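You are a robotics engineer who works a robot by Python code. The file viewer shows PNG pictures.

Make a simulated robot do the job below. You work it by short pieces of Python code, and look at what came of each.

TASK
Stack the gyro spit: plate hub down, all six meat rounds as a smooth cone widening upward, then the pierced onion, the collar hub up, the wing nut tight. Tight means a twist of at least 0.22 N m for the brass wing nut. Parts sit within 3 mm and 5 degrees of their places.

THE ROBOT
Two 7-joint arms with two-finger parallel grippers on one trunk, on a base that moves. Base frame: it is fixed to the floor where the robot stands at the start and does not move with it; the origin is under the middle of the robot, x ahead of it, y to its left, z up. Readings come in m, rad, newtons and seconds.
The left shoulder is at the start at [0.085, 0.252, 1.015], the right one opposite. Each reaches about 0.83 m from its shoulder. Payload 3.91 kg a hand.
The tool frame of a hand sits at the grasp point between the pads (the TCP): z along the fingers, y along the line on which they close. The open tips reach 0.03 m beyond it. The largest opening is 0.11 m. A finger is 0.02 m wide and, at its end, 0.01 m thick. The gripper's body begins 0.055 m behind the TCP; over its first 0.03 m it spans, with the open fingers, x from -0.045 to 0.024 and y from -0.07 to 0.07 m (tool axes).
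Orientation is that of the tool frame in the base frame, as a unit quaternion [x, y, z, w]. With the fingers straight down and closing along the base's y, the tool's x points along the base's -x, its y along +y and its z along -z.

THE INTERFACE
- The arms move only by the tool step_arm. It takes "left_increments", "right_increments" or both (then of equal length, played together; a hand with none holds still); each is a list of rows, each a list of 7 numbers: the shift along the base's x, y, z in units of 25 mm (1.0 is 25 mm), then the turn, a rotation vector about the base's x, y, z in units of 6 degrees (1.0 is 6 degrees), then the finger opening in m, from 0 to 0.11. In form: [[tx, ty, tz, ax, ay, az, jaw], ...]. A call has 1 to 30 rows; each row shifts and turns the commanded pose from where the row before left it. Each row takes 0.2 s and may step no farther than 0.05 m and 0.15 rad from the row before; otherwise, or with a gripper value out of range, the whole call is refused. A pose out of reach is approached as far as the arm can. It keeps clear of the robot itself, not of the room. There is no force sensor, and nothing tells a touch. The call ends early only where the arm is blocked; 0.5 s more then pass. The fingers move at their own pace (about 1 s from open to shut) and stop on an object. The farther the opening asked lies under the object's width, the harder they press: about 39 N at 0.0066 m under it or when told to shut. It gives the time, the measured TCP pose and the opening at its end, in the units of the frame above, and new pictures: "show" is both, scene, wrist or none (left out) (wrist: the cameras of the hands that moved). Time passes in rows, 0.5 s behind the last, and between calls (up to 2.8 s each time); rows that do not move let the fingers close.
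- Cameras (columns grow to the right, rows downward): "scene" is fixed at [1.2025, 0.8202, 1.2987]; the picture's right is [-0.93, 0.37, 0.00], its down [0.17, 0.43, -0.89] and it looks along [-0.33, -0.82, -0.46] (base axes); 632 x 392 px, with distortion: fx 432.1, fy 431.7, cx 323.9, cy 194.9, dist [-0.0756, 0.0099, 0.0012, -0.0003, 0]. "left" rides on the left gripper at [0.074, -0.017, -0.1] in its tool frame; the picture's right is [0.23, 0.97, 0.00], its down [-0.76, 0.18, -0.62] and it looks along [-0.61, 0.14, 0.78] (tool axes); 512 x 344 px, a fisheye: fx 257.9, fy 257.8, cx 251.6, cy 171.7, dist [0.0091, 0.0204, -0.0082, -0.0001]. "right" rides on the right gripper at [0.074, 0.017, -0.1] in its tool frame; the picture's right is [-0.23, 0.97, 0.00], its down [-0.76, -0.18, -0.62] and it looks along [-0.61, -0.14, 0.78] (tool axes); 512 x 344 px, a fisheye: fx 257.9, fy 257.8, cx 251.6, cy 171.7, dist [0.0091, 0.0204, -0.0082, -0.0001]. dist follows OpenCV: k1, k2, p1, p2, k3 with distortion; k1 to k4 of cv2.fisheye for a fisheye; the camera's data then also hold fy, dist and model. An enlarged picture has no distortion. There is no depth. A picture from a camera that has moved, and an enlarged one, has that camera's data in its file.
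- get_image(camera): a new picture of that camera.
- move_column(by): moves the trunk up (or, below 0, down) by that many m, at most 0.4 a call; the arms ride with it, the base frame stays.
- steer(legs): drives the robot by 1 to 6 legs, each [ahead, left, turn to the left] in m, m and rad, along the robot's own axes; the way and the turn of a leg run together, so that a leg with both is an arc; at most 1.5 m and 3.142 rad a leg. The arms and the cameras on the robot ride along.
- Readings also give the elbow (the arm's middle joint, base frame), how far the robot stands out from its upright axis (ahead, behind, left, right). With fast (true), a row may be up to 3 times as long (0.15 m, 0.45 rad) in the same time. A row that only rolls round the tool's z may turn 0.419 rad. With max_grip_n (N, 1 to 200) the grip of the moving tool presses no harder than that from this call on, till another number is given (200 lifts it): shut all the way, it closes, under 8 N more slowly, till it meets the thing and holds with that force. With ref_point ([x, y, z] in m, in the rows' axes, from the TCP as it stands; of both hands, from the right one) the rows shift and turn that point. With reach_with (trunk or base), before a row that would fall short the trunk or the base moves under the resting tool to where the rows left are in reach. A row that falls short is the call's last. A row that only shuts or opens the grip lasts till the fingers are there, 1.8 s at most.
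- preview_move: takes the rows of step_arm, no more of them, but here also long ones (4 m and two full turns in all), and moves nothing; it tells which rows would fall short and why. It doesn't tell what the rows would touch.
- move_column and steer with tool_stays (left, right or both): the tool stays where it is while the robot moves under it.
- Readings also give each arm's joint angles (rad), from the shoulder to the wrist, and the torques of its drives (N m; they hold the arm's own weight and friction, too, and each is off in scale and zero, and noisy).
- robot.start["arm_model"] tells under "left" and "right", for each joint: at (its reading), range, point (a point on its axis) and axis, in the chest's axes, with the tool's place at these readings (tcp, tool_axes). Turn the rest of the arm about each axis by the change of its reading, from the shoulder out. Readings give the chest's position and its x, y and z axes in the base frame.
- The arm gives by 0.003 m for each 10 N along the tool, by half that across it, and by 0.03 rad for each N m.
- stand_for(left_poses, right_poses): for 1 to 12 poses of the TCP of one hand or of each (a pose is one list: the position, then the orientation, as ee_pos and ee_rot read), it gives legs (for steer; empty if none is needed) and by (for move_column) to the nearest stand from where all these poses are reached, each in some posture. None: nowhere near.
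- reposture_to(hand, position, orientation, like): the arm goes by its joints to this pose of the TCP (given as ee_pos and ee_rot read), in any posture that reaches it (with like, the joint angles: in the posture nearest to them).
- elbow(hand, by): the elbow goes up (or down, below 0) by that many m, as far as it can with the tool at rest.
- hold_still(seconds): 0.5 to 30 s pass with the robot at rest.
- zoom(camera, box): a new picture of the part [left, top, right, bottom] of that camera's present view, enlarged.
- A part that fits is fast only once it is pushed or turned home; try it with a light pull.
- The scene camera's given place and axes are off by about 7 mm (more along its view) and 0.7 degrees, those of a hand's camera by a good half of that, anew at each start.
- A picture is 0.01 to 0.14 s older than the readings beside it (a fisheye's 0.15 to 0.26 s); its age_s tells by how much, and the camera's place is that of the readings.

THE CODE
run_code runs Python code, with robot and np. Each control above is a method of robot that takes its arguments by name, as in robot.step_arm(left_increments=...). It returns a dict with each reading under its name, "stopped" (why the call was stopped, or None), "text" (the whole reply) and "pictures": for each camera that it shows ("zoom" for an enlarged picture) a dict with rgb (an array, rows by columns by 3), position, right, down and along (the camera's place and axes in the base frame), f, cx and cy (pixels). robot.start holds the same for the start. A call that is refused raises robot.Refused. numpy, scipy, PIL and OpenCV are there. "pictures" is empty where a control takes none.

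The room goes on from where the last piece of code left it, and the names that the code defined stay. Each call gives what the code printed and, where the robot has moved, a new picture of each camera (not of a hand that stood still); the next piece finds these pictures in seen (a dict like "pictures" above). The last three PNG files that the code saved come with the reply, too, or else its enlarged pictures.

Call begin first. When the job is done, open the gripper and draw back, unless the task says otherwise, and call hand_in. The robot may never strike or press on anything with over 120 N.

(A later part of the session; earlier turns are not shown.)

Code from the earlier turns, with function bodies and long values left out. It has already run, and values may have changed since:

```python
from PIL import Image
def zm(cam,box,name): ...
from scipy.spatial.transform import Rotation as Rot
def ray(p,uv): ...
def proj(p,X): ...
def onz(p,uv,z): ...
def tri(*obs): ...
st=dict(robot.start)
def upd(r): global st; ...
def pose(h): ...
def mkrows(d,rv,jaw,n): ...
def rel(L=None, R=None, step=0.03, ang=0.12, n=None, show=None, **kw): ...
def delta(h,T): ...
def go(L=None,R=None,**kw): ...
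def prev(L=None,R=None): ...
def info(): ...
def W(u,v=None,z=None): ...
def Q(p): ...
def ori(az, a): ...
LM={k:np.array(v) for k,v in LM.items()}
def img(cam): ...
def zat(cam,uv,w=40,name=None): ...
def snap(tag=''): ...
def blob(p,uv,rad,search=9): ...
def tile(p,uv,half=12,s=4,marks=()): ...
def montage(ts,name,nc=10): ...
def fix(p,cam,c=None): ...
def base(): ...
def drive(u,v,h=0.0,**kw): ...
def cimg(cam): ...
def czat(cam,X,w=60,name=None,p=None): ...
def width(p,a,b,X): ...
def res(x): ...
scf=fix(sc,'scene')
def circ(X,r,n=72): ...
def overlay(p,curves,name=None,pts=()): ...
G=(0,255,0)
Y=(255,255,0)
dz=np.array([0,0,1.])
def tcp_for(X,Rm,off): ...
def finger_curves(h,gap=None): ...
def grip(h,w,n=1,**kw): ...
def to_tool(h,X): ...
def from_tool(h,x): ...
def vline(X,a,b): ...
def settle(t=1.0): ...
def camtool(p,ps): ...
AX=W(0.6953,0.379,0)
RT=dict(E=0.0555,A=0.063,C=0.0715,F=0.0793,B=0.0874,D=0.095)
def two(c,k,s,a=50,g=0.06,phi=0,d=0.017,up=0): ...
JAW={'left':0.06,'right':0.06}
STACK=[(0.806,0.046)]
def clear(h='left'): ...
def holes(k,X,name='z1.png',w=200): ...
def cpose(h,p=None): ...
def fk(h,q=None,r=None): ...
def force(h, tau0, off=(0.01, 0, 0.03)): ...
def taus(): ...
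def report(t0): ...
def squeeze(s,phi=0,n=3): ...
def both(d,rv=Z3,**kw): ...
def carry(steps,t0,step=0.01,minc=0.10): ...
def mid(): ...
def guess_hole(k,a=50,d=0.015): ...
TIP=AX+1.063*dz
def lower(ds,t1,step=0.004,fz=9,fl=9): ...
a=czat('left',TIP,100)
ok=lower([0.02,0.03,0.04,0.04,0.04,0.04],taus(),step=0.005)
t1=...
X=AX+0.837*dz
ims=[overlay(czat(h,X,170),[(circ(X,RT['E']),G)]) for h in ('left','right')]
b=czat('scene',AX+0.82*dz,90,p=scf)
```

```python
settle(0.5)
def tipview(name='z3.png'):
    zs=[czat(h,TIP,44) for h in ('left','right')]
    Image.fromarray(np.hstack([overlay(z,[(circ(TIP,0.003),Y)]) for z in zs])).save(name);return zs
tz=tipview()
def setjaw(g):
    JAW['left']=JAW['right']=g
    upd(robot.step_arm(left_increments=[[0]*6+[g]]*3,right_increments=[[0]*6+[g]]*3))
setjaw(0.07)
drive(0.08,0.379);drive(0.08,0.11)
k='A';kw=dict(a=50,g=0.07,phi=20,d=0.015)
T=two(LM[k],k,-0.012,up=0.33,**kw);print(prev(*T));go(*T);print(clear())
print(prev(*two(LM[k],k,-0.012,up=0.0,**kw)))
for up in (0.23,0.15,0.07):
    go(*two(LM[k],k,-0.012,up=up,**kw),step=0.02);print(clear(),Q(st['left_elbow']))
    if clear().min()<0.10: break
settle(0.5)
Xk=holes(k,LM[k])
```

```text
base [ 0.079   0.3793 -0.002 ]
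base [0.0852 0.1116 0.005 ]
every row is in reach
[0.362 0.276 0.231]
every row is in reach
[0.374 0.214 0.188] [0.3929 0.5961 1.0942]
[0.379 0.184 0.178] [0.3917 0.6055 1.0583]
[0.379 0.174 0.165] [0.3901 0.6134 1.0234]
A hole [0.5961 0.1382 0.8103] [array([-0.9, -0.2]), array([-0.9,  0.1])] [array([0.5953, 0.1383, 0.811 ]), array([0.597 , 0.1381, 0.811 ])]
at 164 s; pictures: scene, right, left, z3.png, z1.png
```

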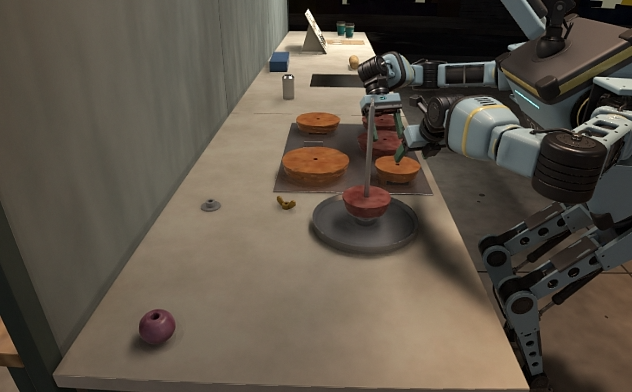

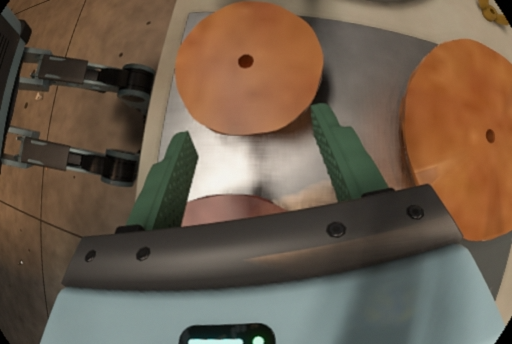

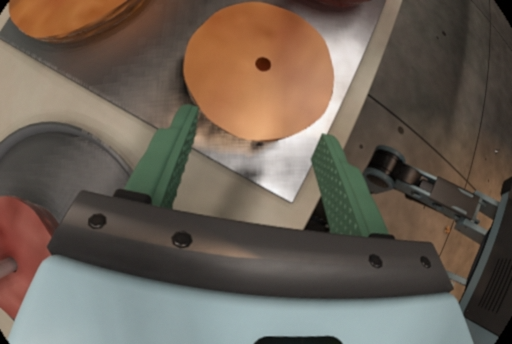

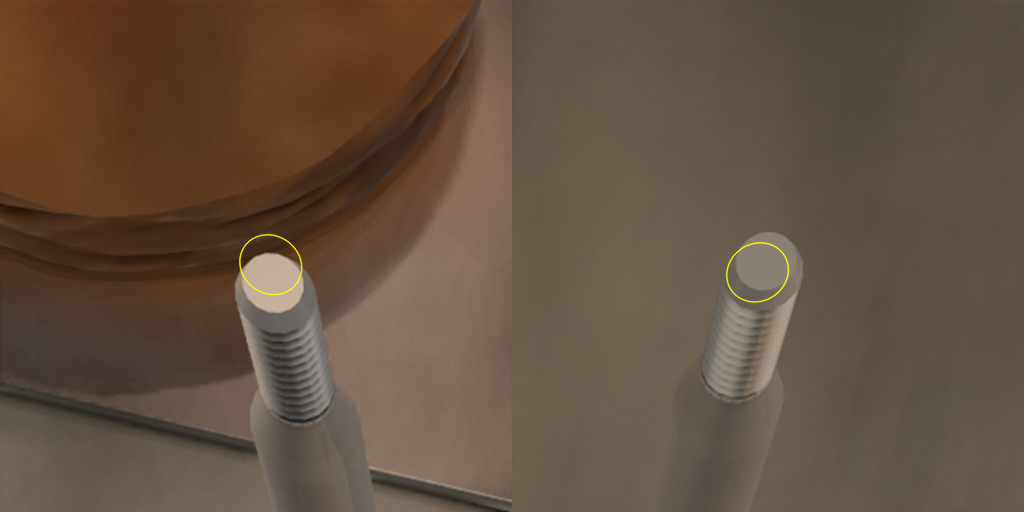

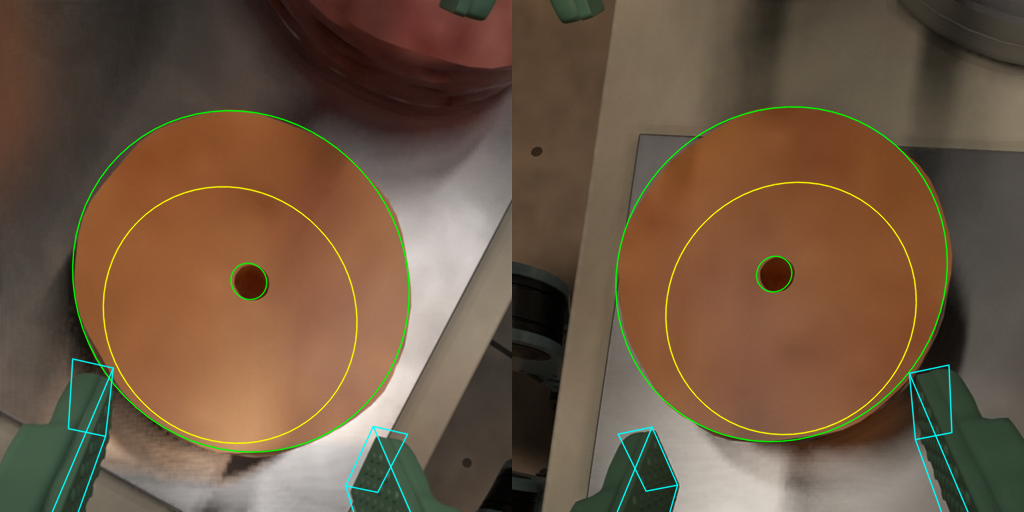

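```python
t,e=tri((tz[0],(273,283)),(tz[1],(763-512,267)));print('tip',Q(t),e)
AX=W(0.6953,0.3800,0);TIP=AX+1.063*dz
def hf(phi): return np.array([np.cos(np.radians(-90+phi)),np.sin(np.radians(-90+phi)),0])
def sq_force(t0,phi): return (force('left',t0['left'])-force('right',t0['right']))@hf(phi)/2
def grab(k,X,kw,F=17,smax=0.0175):
    X=np.array([X[0],X[1],0.811])
    go(*two(X,k,-0.010,up=0.025,**kw),step=0.012);settle(0.5)
    go(*two(X,k,-0.009,up=0.006,**kw),step=0.006)
    T=two(X,k,-0.005,**kw);go(*T,step=0.004);settle(0.5)
    for h,t in zip(('left','right'),T): print(h,Q(pose(h)[0]-t[0]),Rot.from_matrix(pose(h)[1]@t[1].T).as_rotvec())
    t0=taus();s=0
    while s<smax:
        d=0.003 if s<0.005 else 0.0015
        r=squeeze(d,kw['phi']);s+=d;f=sq_force(t0,kw['phi']);print('s %.4f F %.1f'%(s,f),end=' ');report(t0)
        if r['stopped'] or f>F-1: break
    both(0.015*dz,step=0.003);settle(1.0);report(t0)
    return t0
t0=grab(k,Xk,kw,F=15)
Xh=holes(k,guess_hole(k),w=250);print('guess',Q(guess_hole(k)))
```

```text
tip [0.6956 0.38   1.0619] [array([-6.1, -2.9]), array([-6.2,  2.6])]
left [-0.0011  0.0003  0.0012] [-0.0016 -0.007  -0.0023]
right [-0.0012 -0.0008 -0.0002] [ 0.0008 -0.0017  0.0051]
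s 0.0030 F 1.1 sep 0.1547 z 0.8142 0.8129 gap 0.0697 0.0703 F [ 0.7 -1.8 -1.4] [-0.   0.2 -0.3]
s 0.0060 F 3.3 sep 0.1493 z 0.8132 0.8117 gap 0.0698 0.0704 F [ 2.1 -4.3 -2.2] [-1.3  1.5 -0.4]
s 0.0075 F 6.1 sep 0.1479 z 0.8124 0.8117 gap 0.0698 0.0702 F [ 3.2 -6.  -1. ] [-2.3  5.1 -0.8]
s 0.0090 F 8.5 sep 0.1474 z 0.8122 0.8117 gap 0.0699 0.0703 F [ 4.5 -8.5 -0.6] [-2.5  7.1 -0.5]
s 0.0105 F 11.8 sep 0.1469 z 0.8131 0.8118 gap 0.0703 0.0703 F [  6.  -12.   -1.6] [-4.1  9.4 -0.7]
s 0.0120 F 16.2 sep 0.1465 z 0.8131 0.8119 gap 0.0702 0.0703 F [  8.3 -16.5   0. ] [-5.7 13.  -0.8]
sep 0.1453 z 0.8260 0.8262 gap 0.0702 0.0704 F [  8.2 -16.7   1.6] [-6.1 12.6  1.3]
A hole [0.5961 0.1386 0.8236] [array([0.7, 0.1]), array([ 0.7, -0.1])] [array([0.5964, 0.1391, 0.8242]), array([0.5959, 0.1382, 0.8242])]
guess [0.5963 0.138  0.8242]
at 176 s; pictures: scene, right, left, z1.png
```

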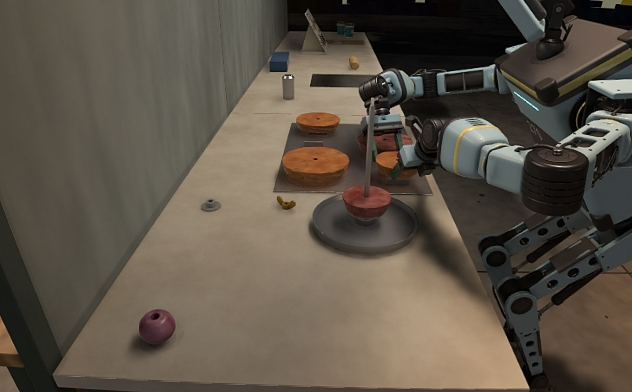

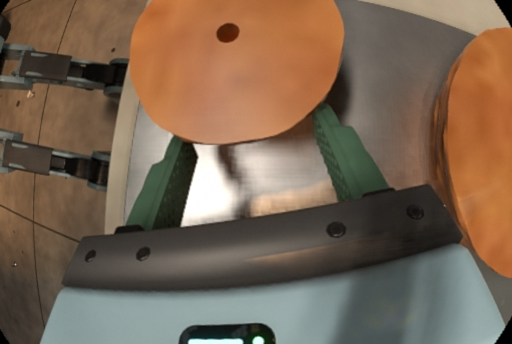

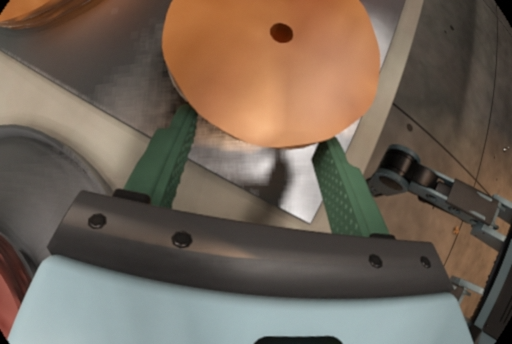

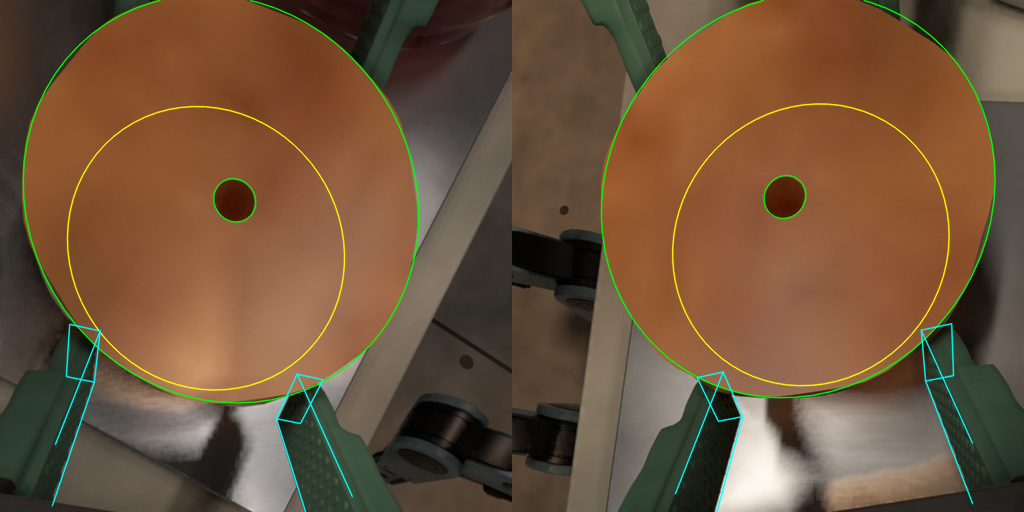

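```python
def align(k,t0,gap=0.010,w=250):
    settle(0.5);Xh=holes(k,guess_hole(k),w=w)
    d=TIP+(0.030+gap)*dz-Xh
    both(d*[1,1,0],step=0.01);both(d*[0,0,1],step=0.008);settle(0.5);report(t0)
    Xh=holes(k,guess_hole(k),w=w);print('err',Q(Xh-TIP),'guess',Q(guess_hole(k)-TIP))
    b=czat('scene',TIP+0.02*dz,120,p=scf);overlay(b,[(circ(Xh,RT[k]),G),(circ(Xh,0.0067),G),(circ(Xh-0.030*dz,RT[k]-0.008),Y),(circ(TIP,0.003),Y)],'z2.png')
    return Xh
if carry([(0,0,0.07),(0,0,0.08),(0,0,0.08),(0,0,0.085)],t0):
    drive(0.085,0.355);drive(0.16,0.355);report(t0)
    Xh=align(k,t0)
```

```text
sep 0.1449 z 0.8969 0.8974 gap 0.0706 0.0708 F [  9.1 -18.8   2.2] [-5.9 13.7  1.6]
  clear [0.365 0.175 0.175]
sep 0.1462 z 0.9766 0.9762 gap 0.0706 0.0706 F [  9.7 -19.1   2.5] [-5.9 14.3  1.4]
  clear [0.36  0.185 0.179]
sep 0.1452 z 1.0558 1.0568 gap 0.0707 0.0707 F [  9.2 -16.9   3.1] [-5.8 12.2  2.6]
  clear [0.354 0.221 0.196]
sep 0.1450 z 1.1435 1.1403 gap 0.0705 0.0707 F [ 10.2 -19.1   1.4] [-4.8 13.9  0.9]
  clear [0.347 0.272 0.235]
base [0.083  0.3524 0.002 ]
base [0.158  0.3558 0.001 ]
sep 0.1446 z 1.1429 1.1411 gap 0.0705 0.0707 F [  9.7 -18.    1.5] [-5.  12.7  1.7]
A hole [0.6719 0.3803 1.1381] [array([-1.4, -0.3]), array([-1.4,  0.2])] [array([0.671 , 0.3817, 1.1406]), array([0.6735, 0.3791, 1.1406])]
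sep 0.1461 z 1.1076 1.1083 gap 0.0705 0.0709 F [  9.1 -16.6   3.3] [-5.6 13.   1.4]
A hole [0.6959 0.3805 1.1056] [array([-1.4, -0.3]), array([-1.4,  0.2])] [array([0.6951, 0.3805, 1.1061]), array([0.6968, 0.3803, 1.1061])]
err [0.0006 0.0005 0.0426] guess [0.0007 0.0008 0.0431]
at 192 s; pictures: scene, right, left, z1.png, z2.png
```

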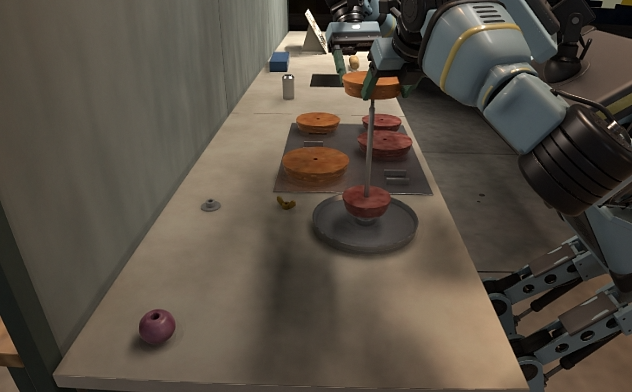

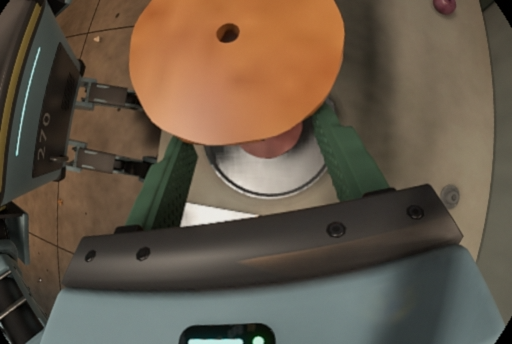

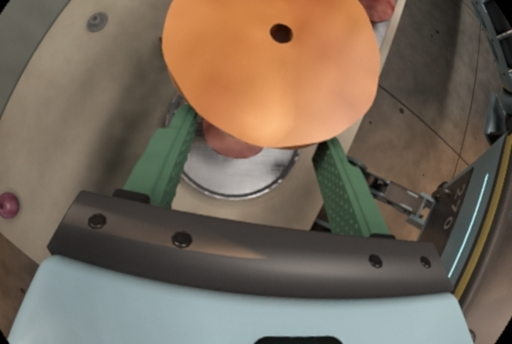

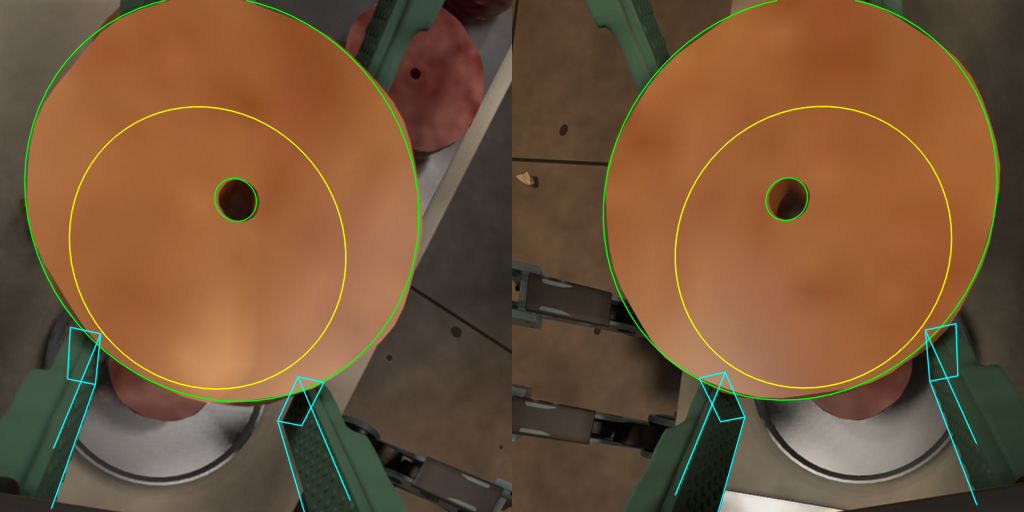

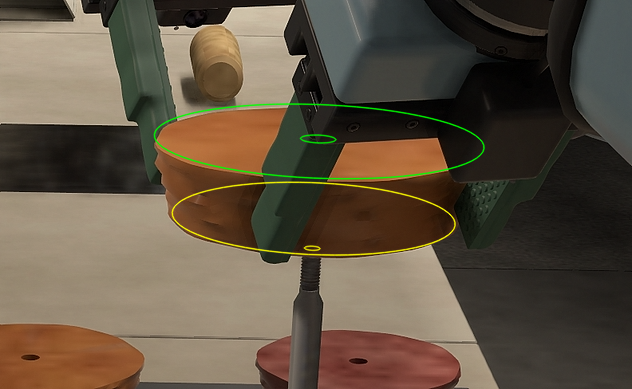

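```python
def seat(ztop,maxn=7):
    settle(0.5);t1=taus()
    for i in range(maxn):
        both(-0.002*dz,n=2)
        F=force('left',t1['left'])+force('right',t1['right']);print('%.4f'%guess_hole('')[2],np.round(F,1))
        if F[2]<-6: return True
    return False
def descend(ztop):
    if not lower([0.008]*6,taus()): return False
    a=czat('left',TIP,100);b=czat('right',TIP,100);Image.fromarray(np.hstack([a['rgb'],b['rgb']])).save('z1.png')
    rest=guess_hole('')[2]-ztop-0.006
    n=max(1,int(np.ceil(rest/0.03)))
    if not lower([rest/n]*n,taus(),step=0.005): return False
    return seat(ztop)
both(W(-0.0005,-0.0003,0),n=1)
ok=descend(0.867);print(ok)
```

```text
c [-0.0008  0.0006  1.0978] dz -0.0084 Fnet [-0.8  0.8  0. ] sep 0.1445 gap 0.0705 0.0709
c [ 0.0009 -0.0003  1.0889] dz -0.0088 Fnet [-0.3  0.1 -0.3] sep 0.1452 gap 0.0705 0.0709
c [0.0012 0.001  1.081 ] dz -0.0080 Fnet [1.1 0.3 0.7] sep 0.1452 gap 0.0705 0.0709
c [-0.001   0.0006  1.0737] dz -0.0074 Fnet [-0.5 -0.2 -0.3] sep 0.1454 gap 0.0705 0.0709
c [-0.      0.0009  1.0656] dz -0.0080 Fnet [ 0.3 -0.7 -0.6] sep 0.1457 gap 0.0705 0.0709
c [0.0011 0.0003 1.0575] dz -0.0081 Fnet [-0.5  0.7  3.1] sep 0.1459 gap 0.0705 0.0709
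c [0.0004 0.0003 1.0311] dz -0.0264 Fnet [-0.1  0.4 -2. ] sep 0.1449 gap 0.0707 0.071
c [ 0.0002 -0.0002  1.0046] dz -0.0265 Fnet [-0.2  0.   0.4] sep 0.1446 gap 0.0707 0.071
c [-0.0011  0.0004  0.9777] dz -0.0269 Fnet [-2.4 -0.1  2. ] sep 0.1452 gap 0.0707 0.071
c [0.0007 0.0007 0.9518] dz -0.0259 Fnet [-0.2  3.4 -0.9] sep 0.1463 gap 0.0708 0.071
c [-0.0002 -0.0006  0.9252] dz -0.0266 Fnet [-0.6 -1.1  0.5] sep 0.1466 gap 0.0708 0.071
c [-0.0001  0.0003  0.898 ] dz -0.0272 Fnet [ 0.   1.3 -0.1] sep 0.1462 gap 0.0708 0.071
c [-0.0003  0.0007  0.8724] dz -0.0256 Fnet [-2.6  2.2  1.7] sep 0.1460 gap 0.0708 0.0713
0.8698 [ 0.  -0.8 -0.4]
0.8691 [ 0.3 -1.6 -0.7]
0.8666 [-0.5 -0.2 -2.2]
0.8664 [ -2.6   0.7 -10.3]
True
at 211 s; pictures: scene, right, left, z1.png
```

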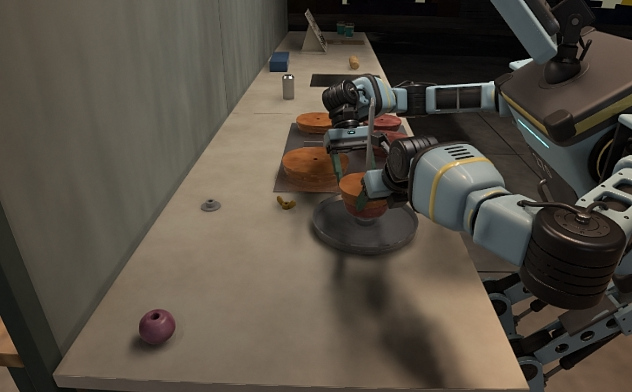

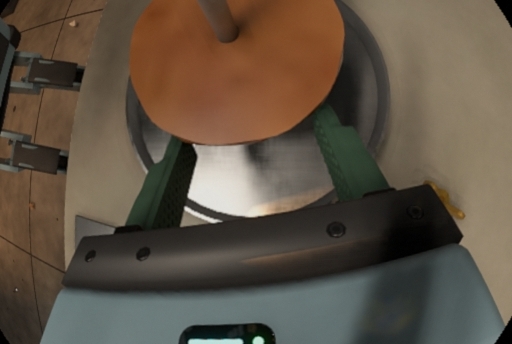

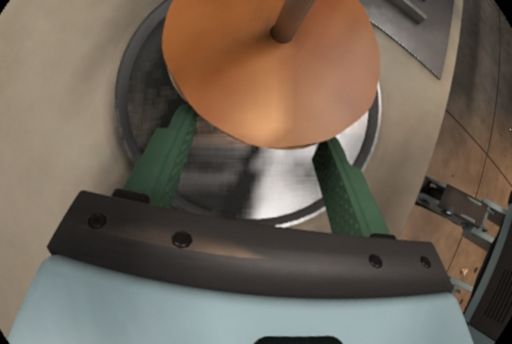

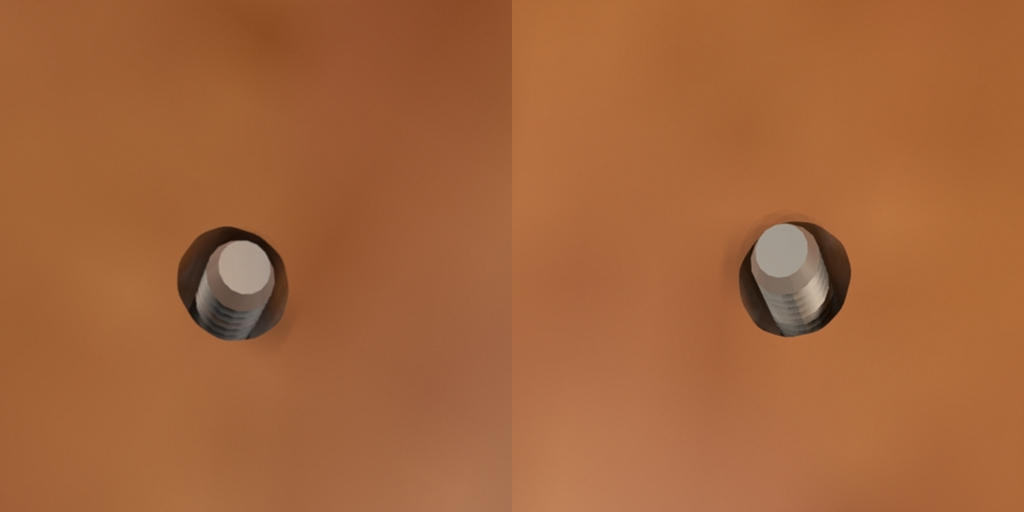

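```python
def release(k,phi,ztop):
    both(0.001*dz,n=1)
    squeeze(-0.012,phi,n=5);squeeze(-0.02,phi,n=3)
    both(0.06*dz,step=0.02)
    STACK.append((ztop,RT[k]))
    zz=1.15-mid()[2];both(zz*dz,step=0.03)
    go((W(0.62,0.50,1.15),ori(-90,50)),(W(0.62,0.26,1.15),ori(90,50)));settle(0.5)
    b=czat('scene',AX+(ztop-0.03)*dz,130,p=scf);overlay(b,[(circ(AX+z*dz,r),G) for z,r in STACK[-1:]],'z2.png')
release('A',20,0.8665)
setjaw(0.08)
drive(0.09,0.355);drive(0.09,-0.258)
k='C';kw=dict(a=48,g=0.08,phi=0,d=0.015)
T=two(LM[k],k,-0.012,up=0.25,**kw);print(prev(*T));go(*T);print(clear())
print(prev(*two(LM[k],k,-0.012,up=0.0,**kw)))
go(*two(LM[k],k,-0.012,up=0.07,**kw),step=0.02);settle(0.5)
Xk=holes(k,LM[k],w=230)
```

```text
base [ 0.0896  0.3532 -0.005 ]
base [ 0.0918 -0.2579  0.002 ]
every row is in reach
[0.315 0.315 0.447]
every row is in reach
C hole [ 0.6115 -0.258   0.8114] [array([-1.6, -0.3]), array([-1.6,  0.2])] [array([ 0.6101, -0.2584,  0.8108]), array([ 0.6128, -0.2577,  0.8108])]
at 232 s; pictures: scene, right, left, z2.png, z1.png
```

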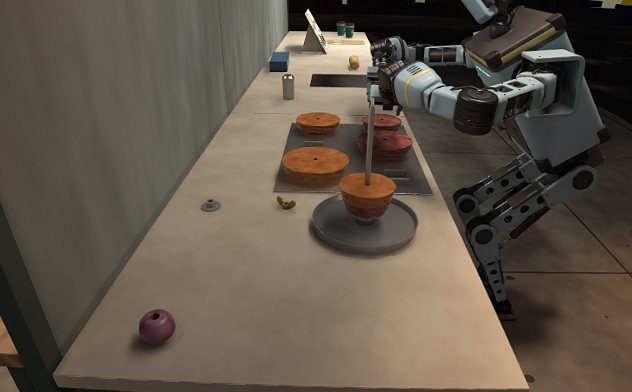

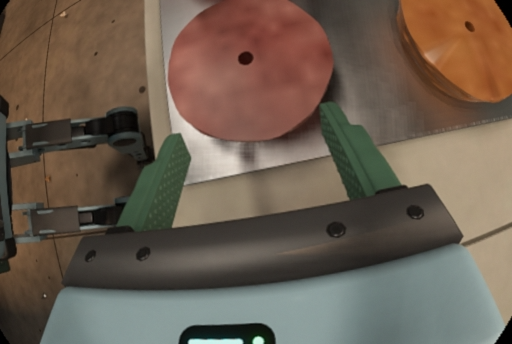

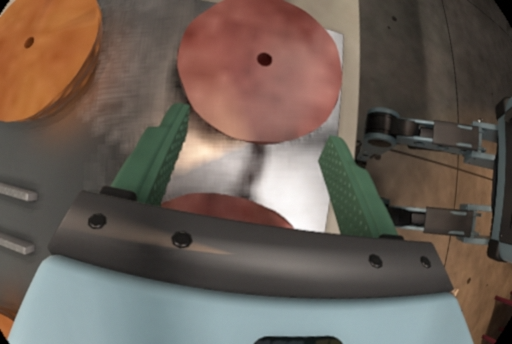

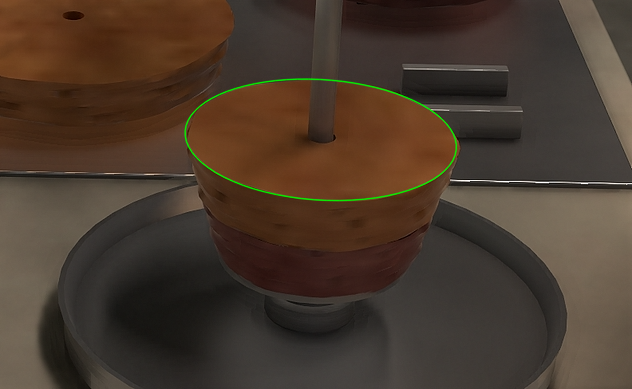

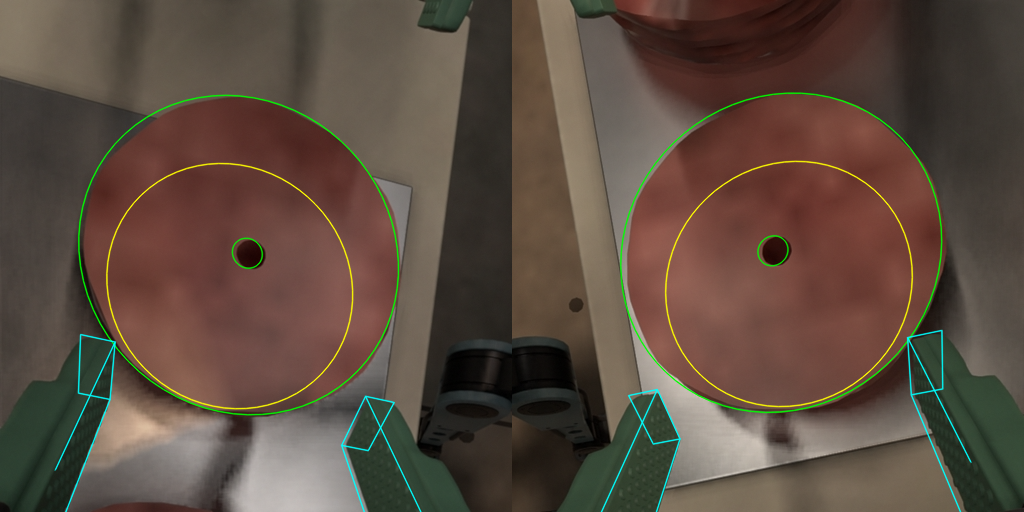

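```python
RT['C']=0.071
t0=grab(k,Xk,kw,F=18)
Xh=holes(k,guess_hole(k),w=270);print('guess',Q(guess_hole(k)))
```

```text
left [-0.0004 -0.0017  0.0013] [0.0021 0.0001 0.0039]
right [-0.0011  0.0012 -0.0001] [-0.0023 -0.0007 -0.0023]
s 0.0030 F 1.0 sep 0.1660 z 0.8121 0.8107 gap 0.0798 0.0798 F [ 0.1 -0.5  0. ] [ 0.3  1.5 -1. ]
s 0.0060 F 2.0 sep 0.1620 z 0.8121 0.8124 gap 0.0799 0.0799 F [ 0.9 -1.8  0.4] [ 0.   2.1 -1.1]
s 0.0075 F 4.8 sep 0.1607 z 0.8108 0.8111 gap 0.0796 0.08 F [ 2.5 -4.9  1. ] [-1.3  4.7 -0.5]
s 0.0090 F 8.8 sep 0.1602 z 0.8107 0.8110 gap 0.0797 0.0803 F [  3.7 -10.4   1.3] [-1.7  7.2 -0.4]
s 0.0105 F 12.9 sep 0.1602 z 0.8117 0.8110 gap 0.0804 0.0807 F [  4.7 -14.    1. ] [-2.7 11.8 -0.7]
s 0.0120 F 17.2 sep 0.1596 z 0.8117 0.8123 gap 0.0804 0.0807 F [  6.1 -19.5  -0.4] [-2.1 14.9 -0.7]
sep 0.1588 z 0.8249 0.8266 gap 0.0804 0.0807 F [  5.6 -18.1   2.9] [-2.  15.2  1.6]
C hole [ 0.6119 -0.2592  0.8244] [array([-1. , -0.2]), array([-1. ,  0.2])] [array([ 0.6114, -0.2591,  0.8247]), array([ 0.6125, -0.2595,  0.8247])]
guess [ 0.6113 -0.2598  0.8247]
at 243 s; pictures: scene, right, left, z1.png
```

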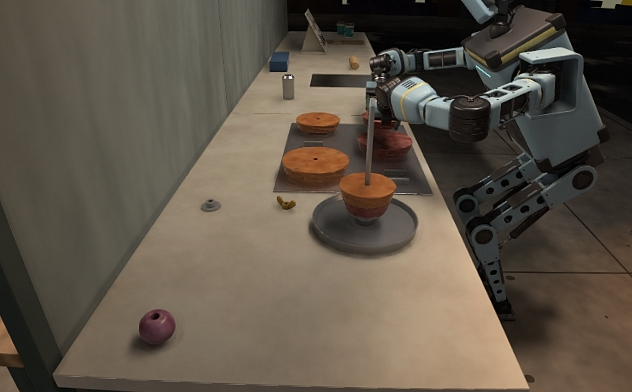

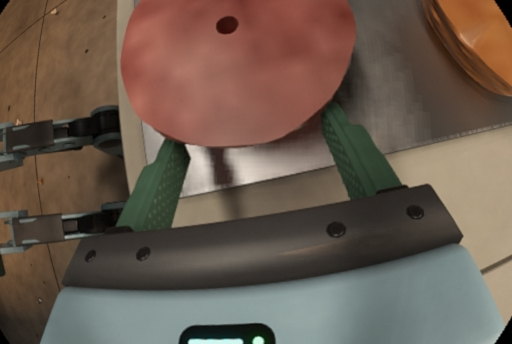

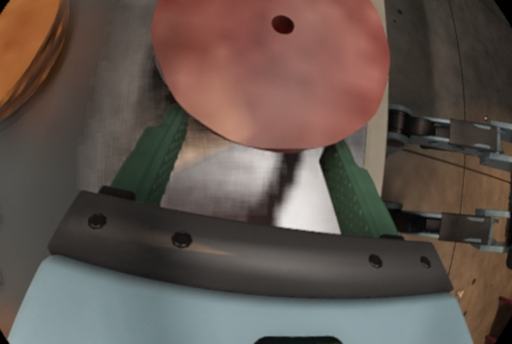

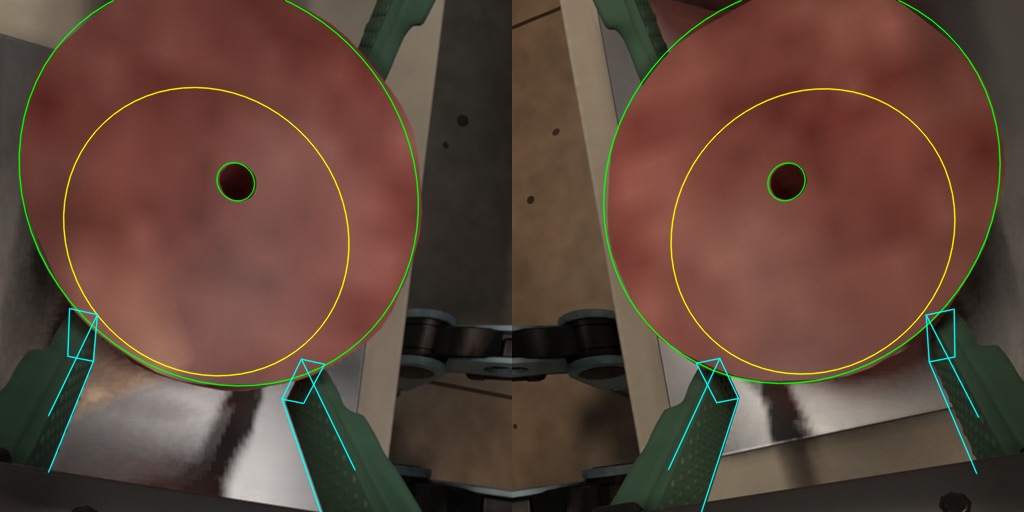

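```python
if carry([(0,0,0.07),(0,0,0.08),(0,0,0.08),(0,0,0.085)],t0):
    drive(0.09,0.38);drive(0.16,0.38);report(t0)
    Xh=align(k,t0,w=270)
```

```text
sep 0.1584 z 0.8943 0.8962 gap 0.0804 0.0806 F [  6.6 -20.    3.2] [-2.2 16.4  1.4]
  clear [0.282 0.282 0.416]
sep 0.1578 z 0.9761 0.9759 gap 0.0804 0.0806 F [  6.  -18.9   3.7] [-1.3 15.2  2.2]
  clear [0.302 0.302 0.447]
sep 0.1570 z 1.0567 1.0560 gap 0.0805 0.0807 F [  5.9 -17.9   3.5] [-0.4 14.5  2.4]
  clear [0.32  0.32  0.465]
sep 0.1581 z 1.1421 1.1403 gap 0.0805 0.0808 F [  6.7 -20.3   3.1] [-1.1 16.7  1.7]
  clear [0.339 0.339 0.495]
base [0.0934 0.3825 0.    ]
base [0.1557 0.376  0.    ]
sep 0.1570 z 1.1406 1.1407 gap 0.0805 0.0808 F [  6.8 -21.7   2.8] [-1.2 16.5  2.5]
C hole [0.677  0.3758 1.1405] [array([-2.3, -0.5]), array([-2.3,  0.4])] [array([0.6756, 0.3752, 1.1398]), array([0.6782, 0.3761, 1.1398])]
sep 0.1576 z 1.1031 1.1036 gap 0.0805 0.0808 F [  6.1 -20.2   2.8] [-0.7 16.1  2.3]
C hole [0.6956 0.3798 1.1033] [array([-0.8, -0.2]), array([-0.8,  0.1])] [array([0.6949, 0.379 , 1.1023]), array([0.6959, 0.3804, 1.1023])]
err [ 0.0003 -0.0002  0.0403] guess [-0.      0.0004  0.0393]
at 277 s; pictures: scene, right, left, z1.png, z2.png
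```

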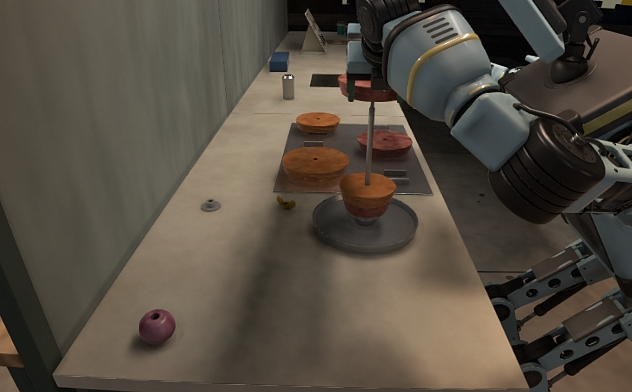

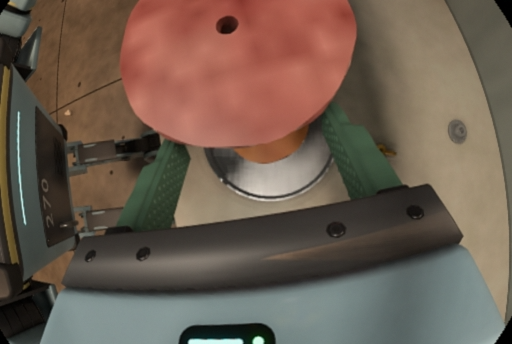

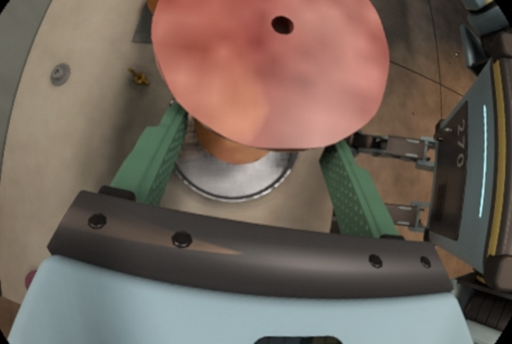

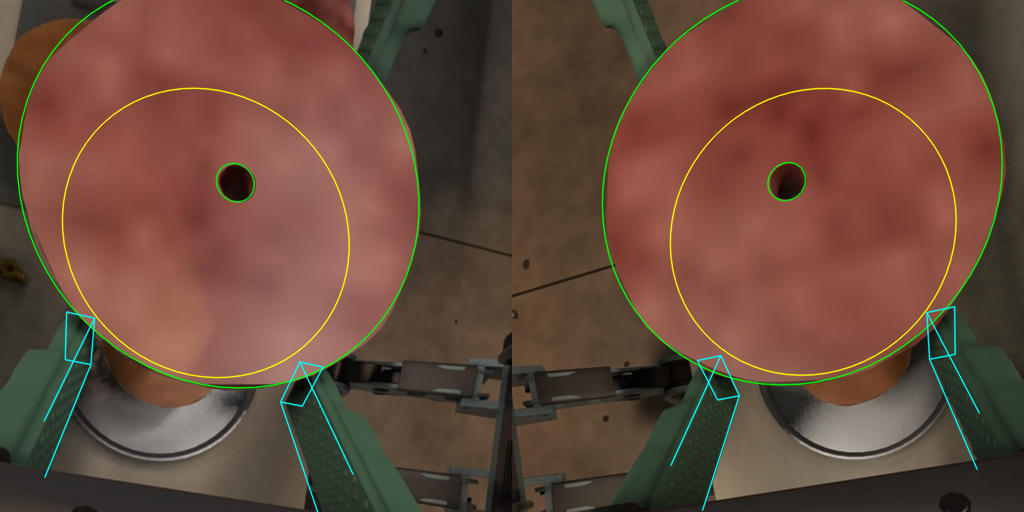

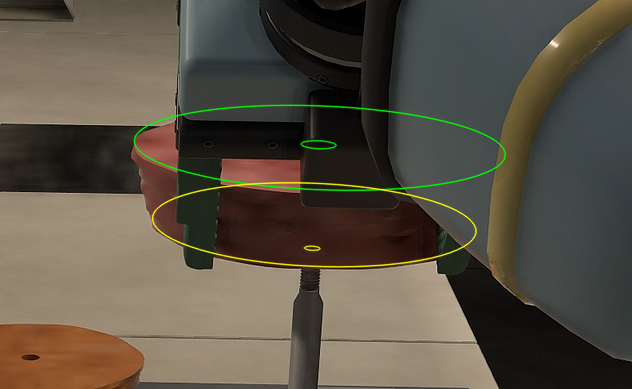

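```python
ok=descend(0.8965);print(ok)
```

```text
c [-0.0006 -0.      1.0944] dz -0.0079 Fnet [0.8 0.1 0.2] sep 0.1587 gap 0.0805 0.0808
c [-0.0003  0.0004  1.0875] dz -0.0068 Fnet [-0.3  0.1  1. ] sep 0.1573 gap 0.0805 0.0808
c [ 0.0002 -0.0014  1.0792] dz -0.0083 Fnet [-0.6  1.2 -0.2] sep 0.1580 gap 0.0805 0.0808
c [-0.0003 -0.0006  1.071 ] dz -0.0083 Fnet [ 0.1 -1.5  0.1] sep 0.1600 gap 0.0805 0.0809
c [-0.0002  0.0006  1.0623] dz -0.0086 Fnet [ 0.  -0.1 -1.1] sep 0.1590 gap 0.0805 0.0809
c [-0.0003 -0.      1.0543] dz -0.0081 Fnet [-0.3 -1.   1. ] sep 0.1579 gap 0.0805 0.0809
c [-0.0004 -0.0002  1.0292] dz -0.0251 Fnet [-0.9  1.7  1. ] sep 0.1575 gap 0.0808 0.0809
c [-0.0003 -0.0009  1.0041] dz -0.0252 Fnet [-0.1  0.4  0.6] sep 0.1569 gap 0.0809 0.0809
c [-0.0008 -0.0006  0.9784] dz -0.0256 Fnet [-0.7 -0.6 -0.2] sep 0.1572 gap 0.0809 0.0809
c [-0.0006 -0.0002  0.9534] dz -0.0250 Fnet [-0.8  0.3  0.6] sep 0.1579 gap 0.0809 0.0809
c [-0.0007  0.0006  0.9286] dz -0.0248 Fnet [-0.7 -0.5 -0.3] sep 0.1583 gap 0.0809 0.0809
c [-0.0005  0.      0.9034] dz -0.0253 Fnet [-0.9  1.   0.3] sep 0.1562 gap 0.0809 0.0809
0.9007 [ 0.4 -0.9 -1.4]
0.8989 [ 0.5 -1.1 -1.6]
0.8970 [ 0.3  1.3 -1.2]
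0.8965 [-1.  -1.7 -5.9]
0.8936 [-0.   1.6 -5.5]
0.8934 [-1.5  0.5 -8. ]
True
at 296 s; pictures: scene, right, left, z1.png
```

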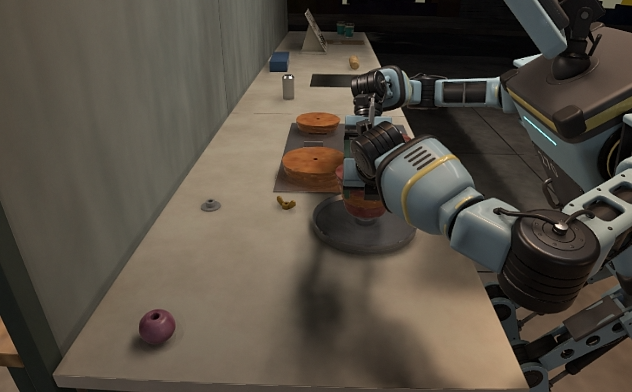

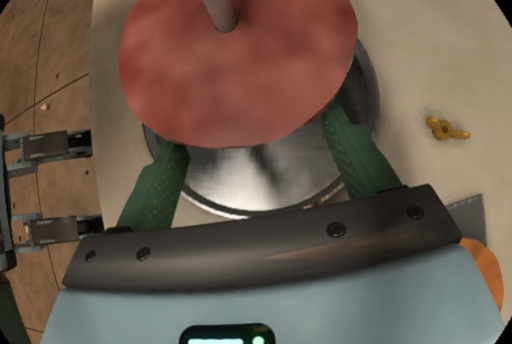

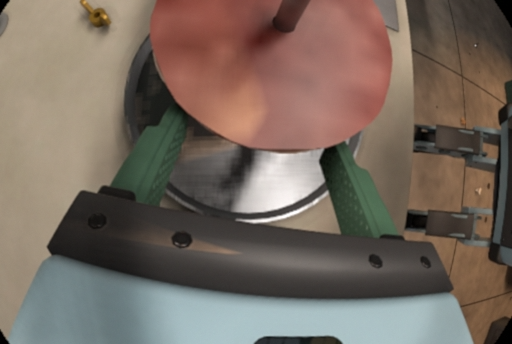

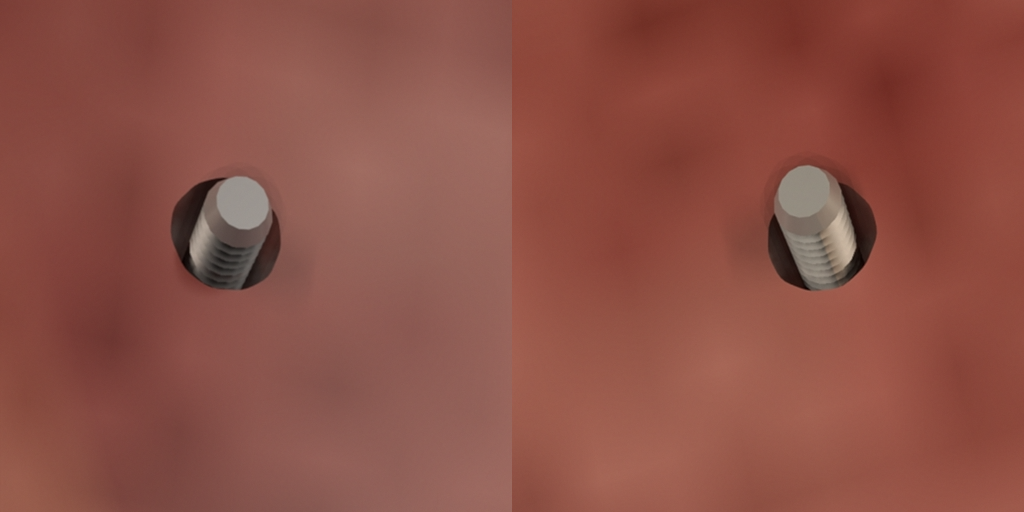

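```python
release('C',0,0.8965)
setjaw(0.085)
drive(0.15,-0.247);drive(0.225,-0.247)
k='F';kw=dict(a=45,g=0.085,phi=0,d=0.015)
T=two(LM[k],k,-0.012,up=0.25,**kw);print(prev(*T));go(*T);print(clear())
print(prev(*two(LM[k],k,-0.012,up=0.0,**kw)))
go(*two(LM[k],k,-0.012,up=0.07,**kw),step=0.02);settle(0.5);print(clear())
Xk=holes(k,LM[k],w=240)
```

```text
base [ 0.151  -0.2422 -0.002 ]
base [ 0.2267 -0.2437  0.004 ]
every row is in reach
[0.248 0.248 0.439]
every row is in reach
[0.175 0.175 0.366]
F hole [ 0.8401 -0.247   0.8118] [array([-0.4, -0.1]), array([-0.4,  0.1])] [array([ 0.8397, -0.2476,  0.8109]), array([ 0.8404, -0.2465,  0.8109])]
at 316 s; pictures: scene, right, left, z2.png, z1.png
```

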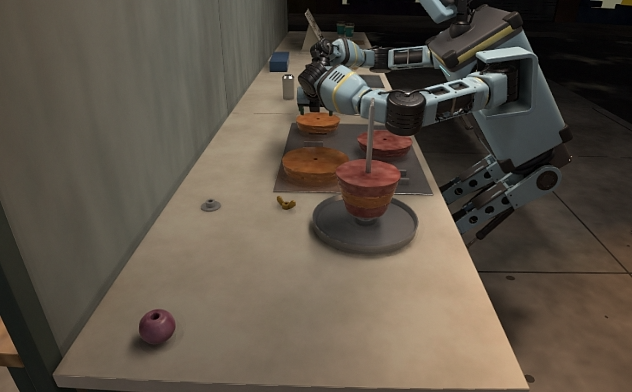

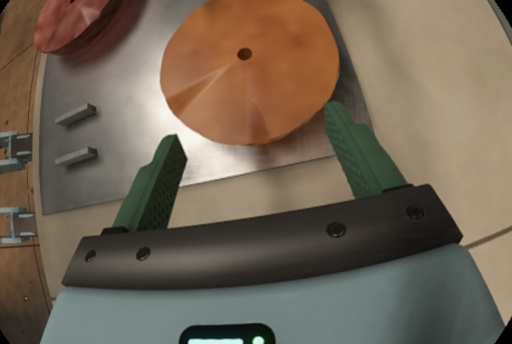

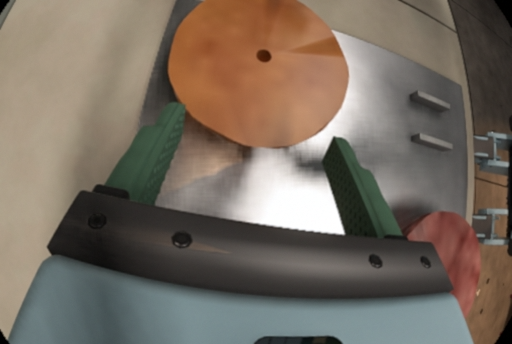

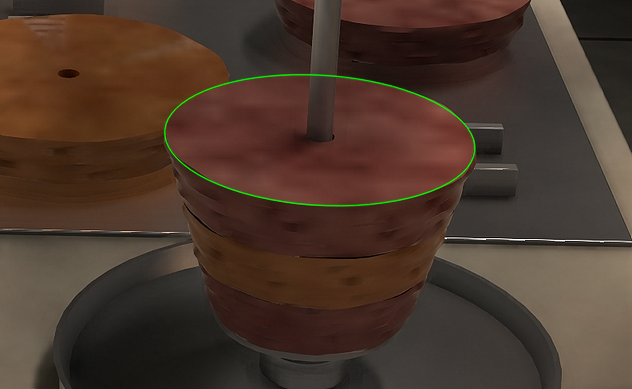

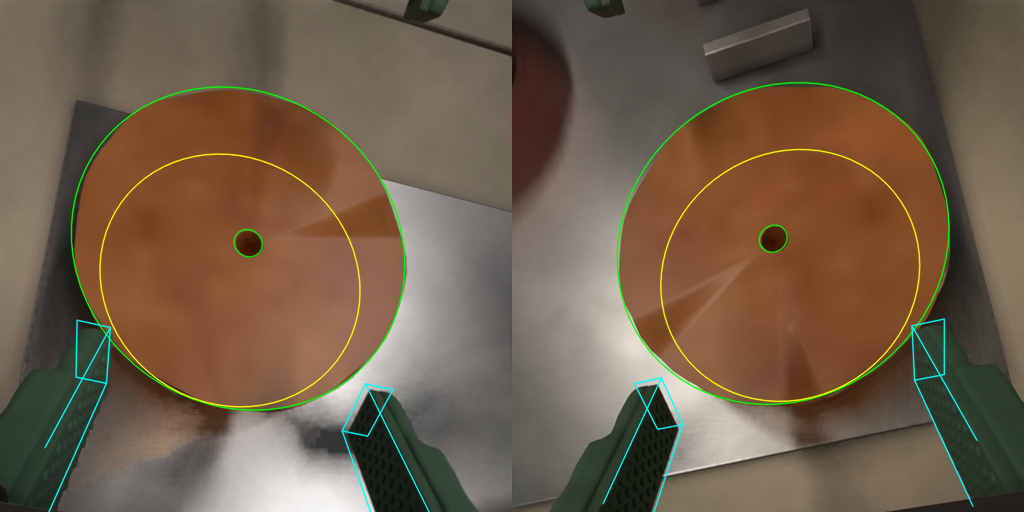

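```python
RT['F']=0.079
t0=grab(k,Xk,kw,F=19)
Xh=holes(k,guess_hole(k),w=280);print('guess',Q(guess_hole(k)))
```

```text
left [-0.001  -0.0006  0.0002] [ 0.0021  0.0039 -0.005 ]
right [-0.0002 -0.0004  0.0008] [ 0.002   0.     -0.0017]
s 0.0030 F 0.5 sep 0.1836 z 0.8104 0.8106 gap 0.0845 0.0848 F [ 0.3 -0.5 -0.4] [ 0.1  0.5 -0.5]
s 0.0060 F 2.6 sep 0.1806 z 0.8113 0.8099 gap 0.0846 0.0848 F [-0.1 -3.2 -0.9] [-0.5  2.  -0.1]
s 0.0075 F 3.9 sep 0.1800 z 0.8113 0.8097 gap 0.0846 0.0849 F [-0.2 -4.2 -0.4] [-1.6  3.7  1.1]
s 0.0090 F 9.8 sep 0.1793 z 0.8113 0.8107 gap 0.0848 0.0855 F [  1.7 -10.6  -2.3] [-1.7  9.  -0.9]
s 0.0105 F 11.7 sep 0.1783 z 0.8094 0.8107 gap 0.0851 0.0856 F [  3.1 -12.5  -2.2] [-0.7 10.9 -0.7]
s 0.0120 F 15.4 sep 0.1780 z 0.8094 0.8107 gap 0.0853 0.0856 F [  6.8 -17.6  -2.7] [-2.  13.2 -0.4]
s 0.0135 F 18.5 sep 0.1778 z 0.8093 0.8108 gap 0.0853 0.0856 F [  5.8 -20.1  -4. ] [-0.3 16.9 -0.9]
sep 0.1773 z 0.8228 0.8246 gap 0.0853 0.0856 F [  5.9 -19.7   0.5] [-1.5 17.1  2.1]
F hole [ 0.842  -0.2471  0.824 ] [array([-1.3, -0.3]), array([-1.3,  0.2])] [array([ 0.8412, -0.2471,  0.824 ]), array([ 0.8428, -0.2472,  0.824 ])]
guess [ 0.8412 -0.2477  0.824 ]
at 329 s; pictures: scene, right, left, z1.png
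```

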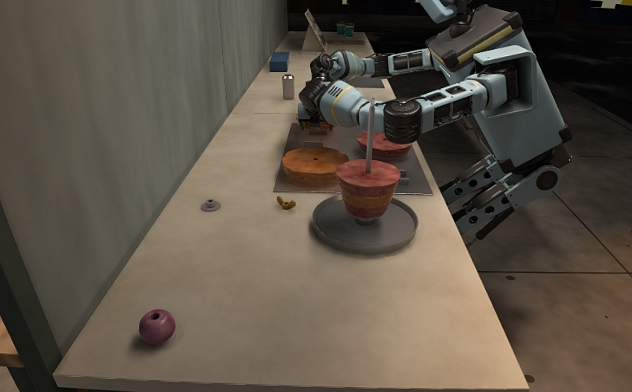

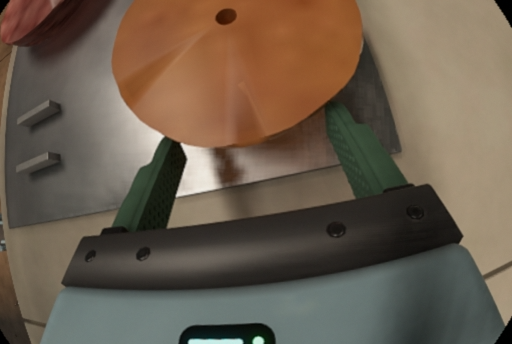

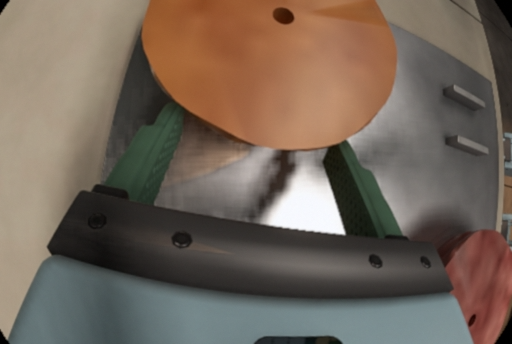

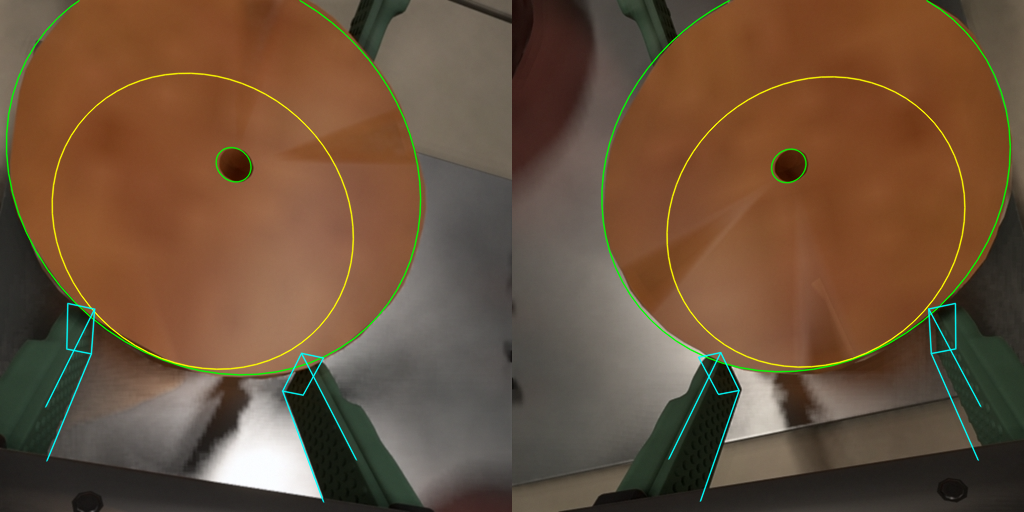

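```python
if carry([(0,0,0.07),(0,0,0.08),(-0.02,0,0.08),(-0.04,0,0.06),(-0.04,0,0.025)],t0):
    drive(0.12,-0.245);drive(0.12,0.38);drive(0.16,0.38);report(t0)
    Xh=align(k,t0,w=280)
```

```text
sep 0.1779 z 0.8923 0.8956 gap 0.0854 0.0857 F [  6.2 -18.2   2.7] [-1.2 17.2  1.8]
  clear [0.188 0.188 0.386]
sep 0.1776 z 0.9722 0.9748 gap 0.0854 0.0858 F [  7.  -20.5   2.8] [-1.2 18.6  2.1]
  clear [0.214 0.214 0.42 ]
sep 0.1762 z 1.0532 1.0536 gap 0.0854 0.0859 F [  6.7 -22.2   2.3] [-0.1 18.4  2.2]
  clear [0.24  0.24  0.446]
sep 0.1771 z 1.1139 1.1152 gap 0.0854 0.0859 F [  7.3 -25.5   2.2] [ 0.7 20.3  1.3]
  clear [0.242 0.242 0.458]
sep 0.1766 z 1.1398 1.1403 gap 0.0856 0.0859 F [  7.7 -27.2   2.6] [ 0.6 21.1  2.3]
  clear [0.235 0.235 0.463]
base [ 0.1216 -0.2471 -0.01  ]
base [0.1103 0.3819 0.008 ]
base [ 0.1619  0.3768 -0.005 ]
sep 0.1790 z 1.1388 1.1412 gap 0.0856 0.0859 F [  7.7 -27.3   2.8] [ 1.1 21.7  1.8]
F hole [0.678  0.3759 1.1393] [array([-0.7, -0.1]), array([-0.7,  0.1])] [array([0.6777, 0.3765, 1.14  ]), array([0.6785, 0.3751, 1.14  ])]
sep 0.1774 z 1.1036 1.1022 gap 0.0856 0.0859 F [  7.9 -27.3   2.6] [ 0.3 20.8  2.3]
F hole [0.6954 0.3783 1.1027] [array([-0.7, -0.1]), array([-0.7,  0.1])] [array([0.6951, 0.3788, 1.1033]), array([0.6959, 0.3776, 1.1033])]
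err [ 0.0001 -0.0017  0.0397] guess [-0.0001 -0.0018  0.0403]
at 350 s; pictures: scene, right, left, z1.png, z2.png
```

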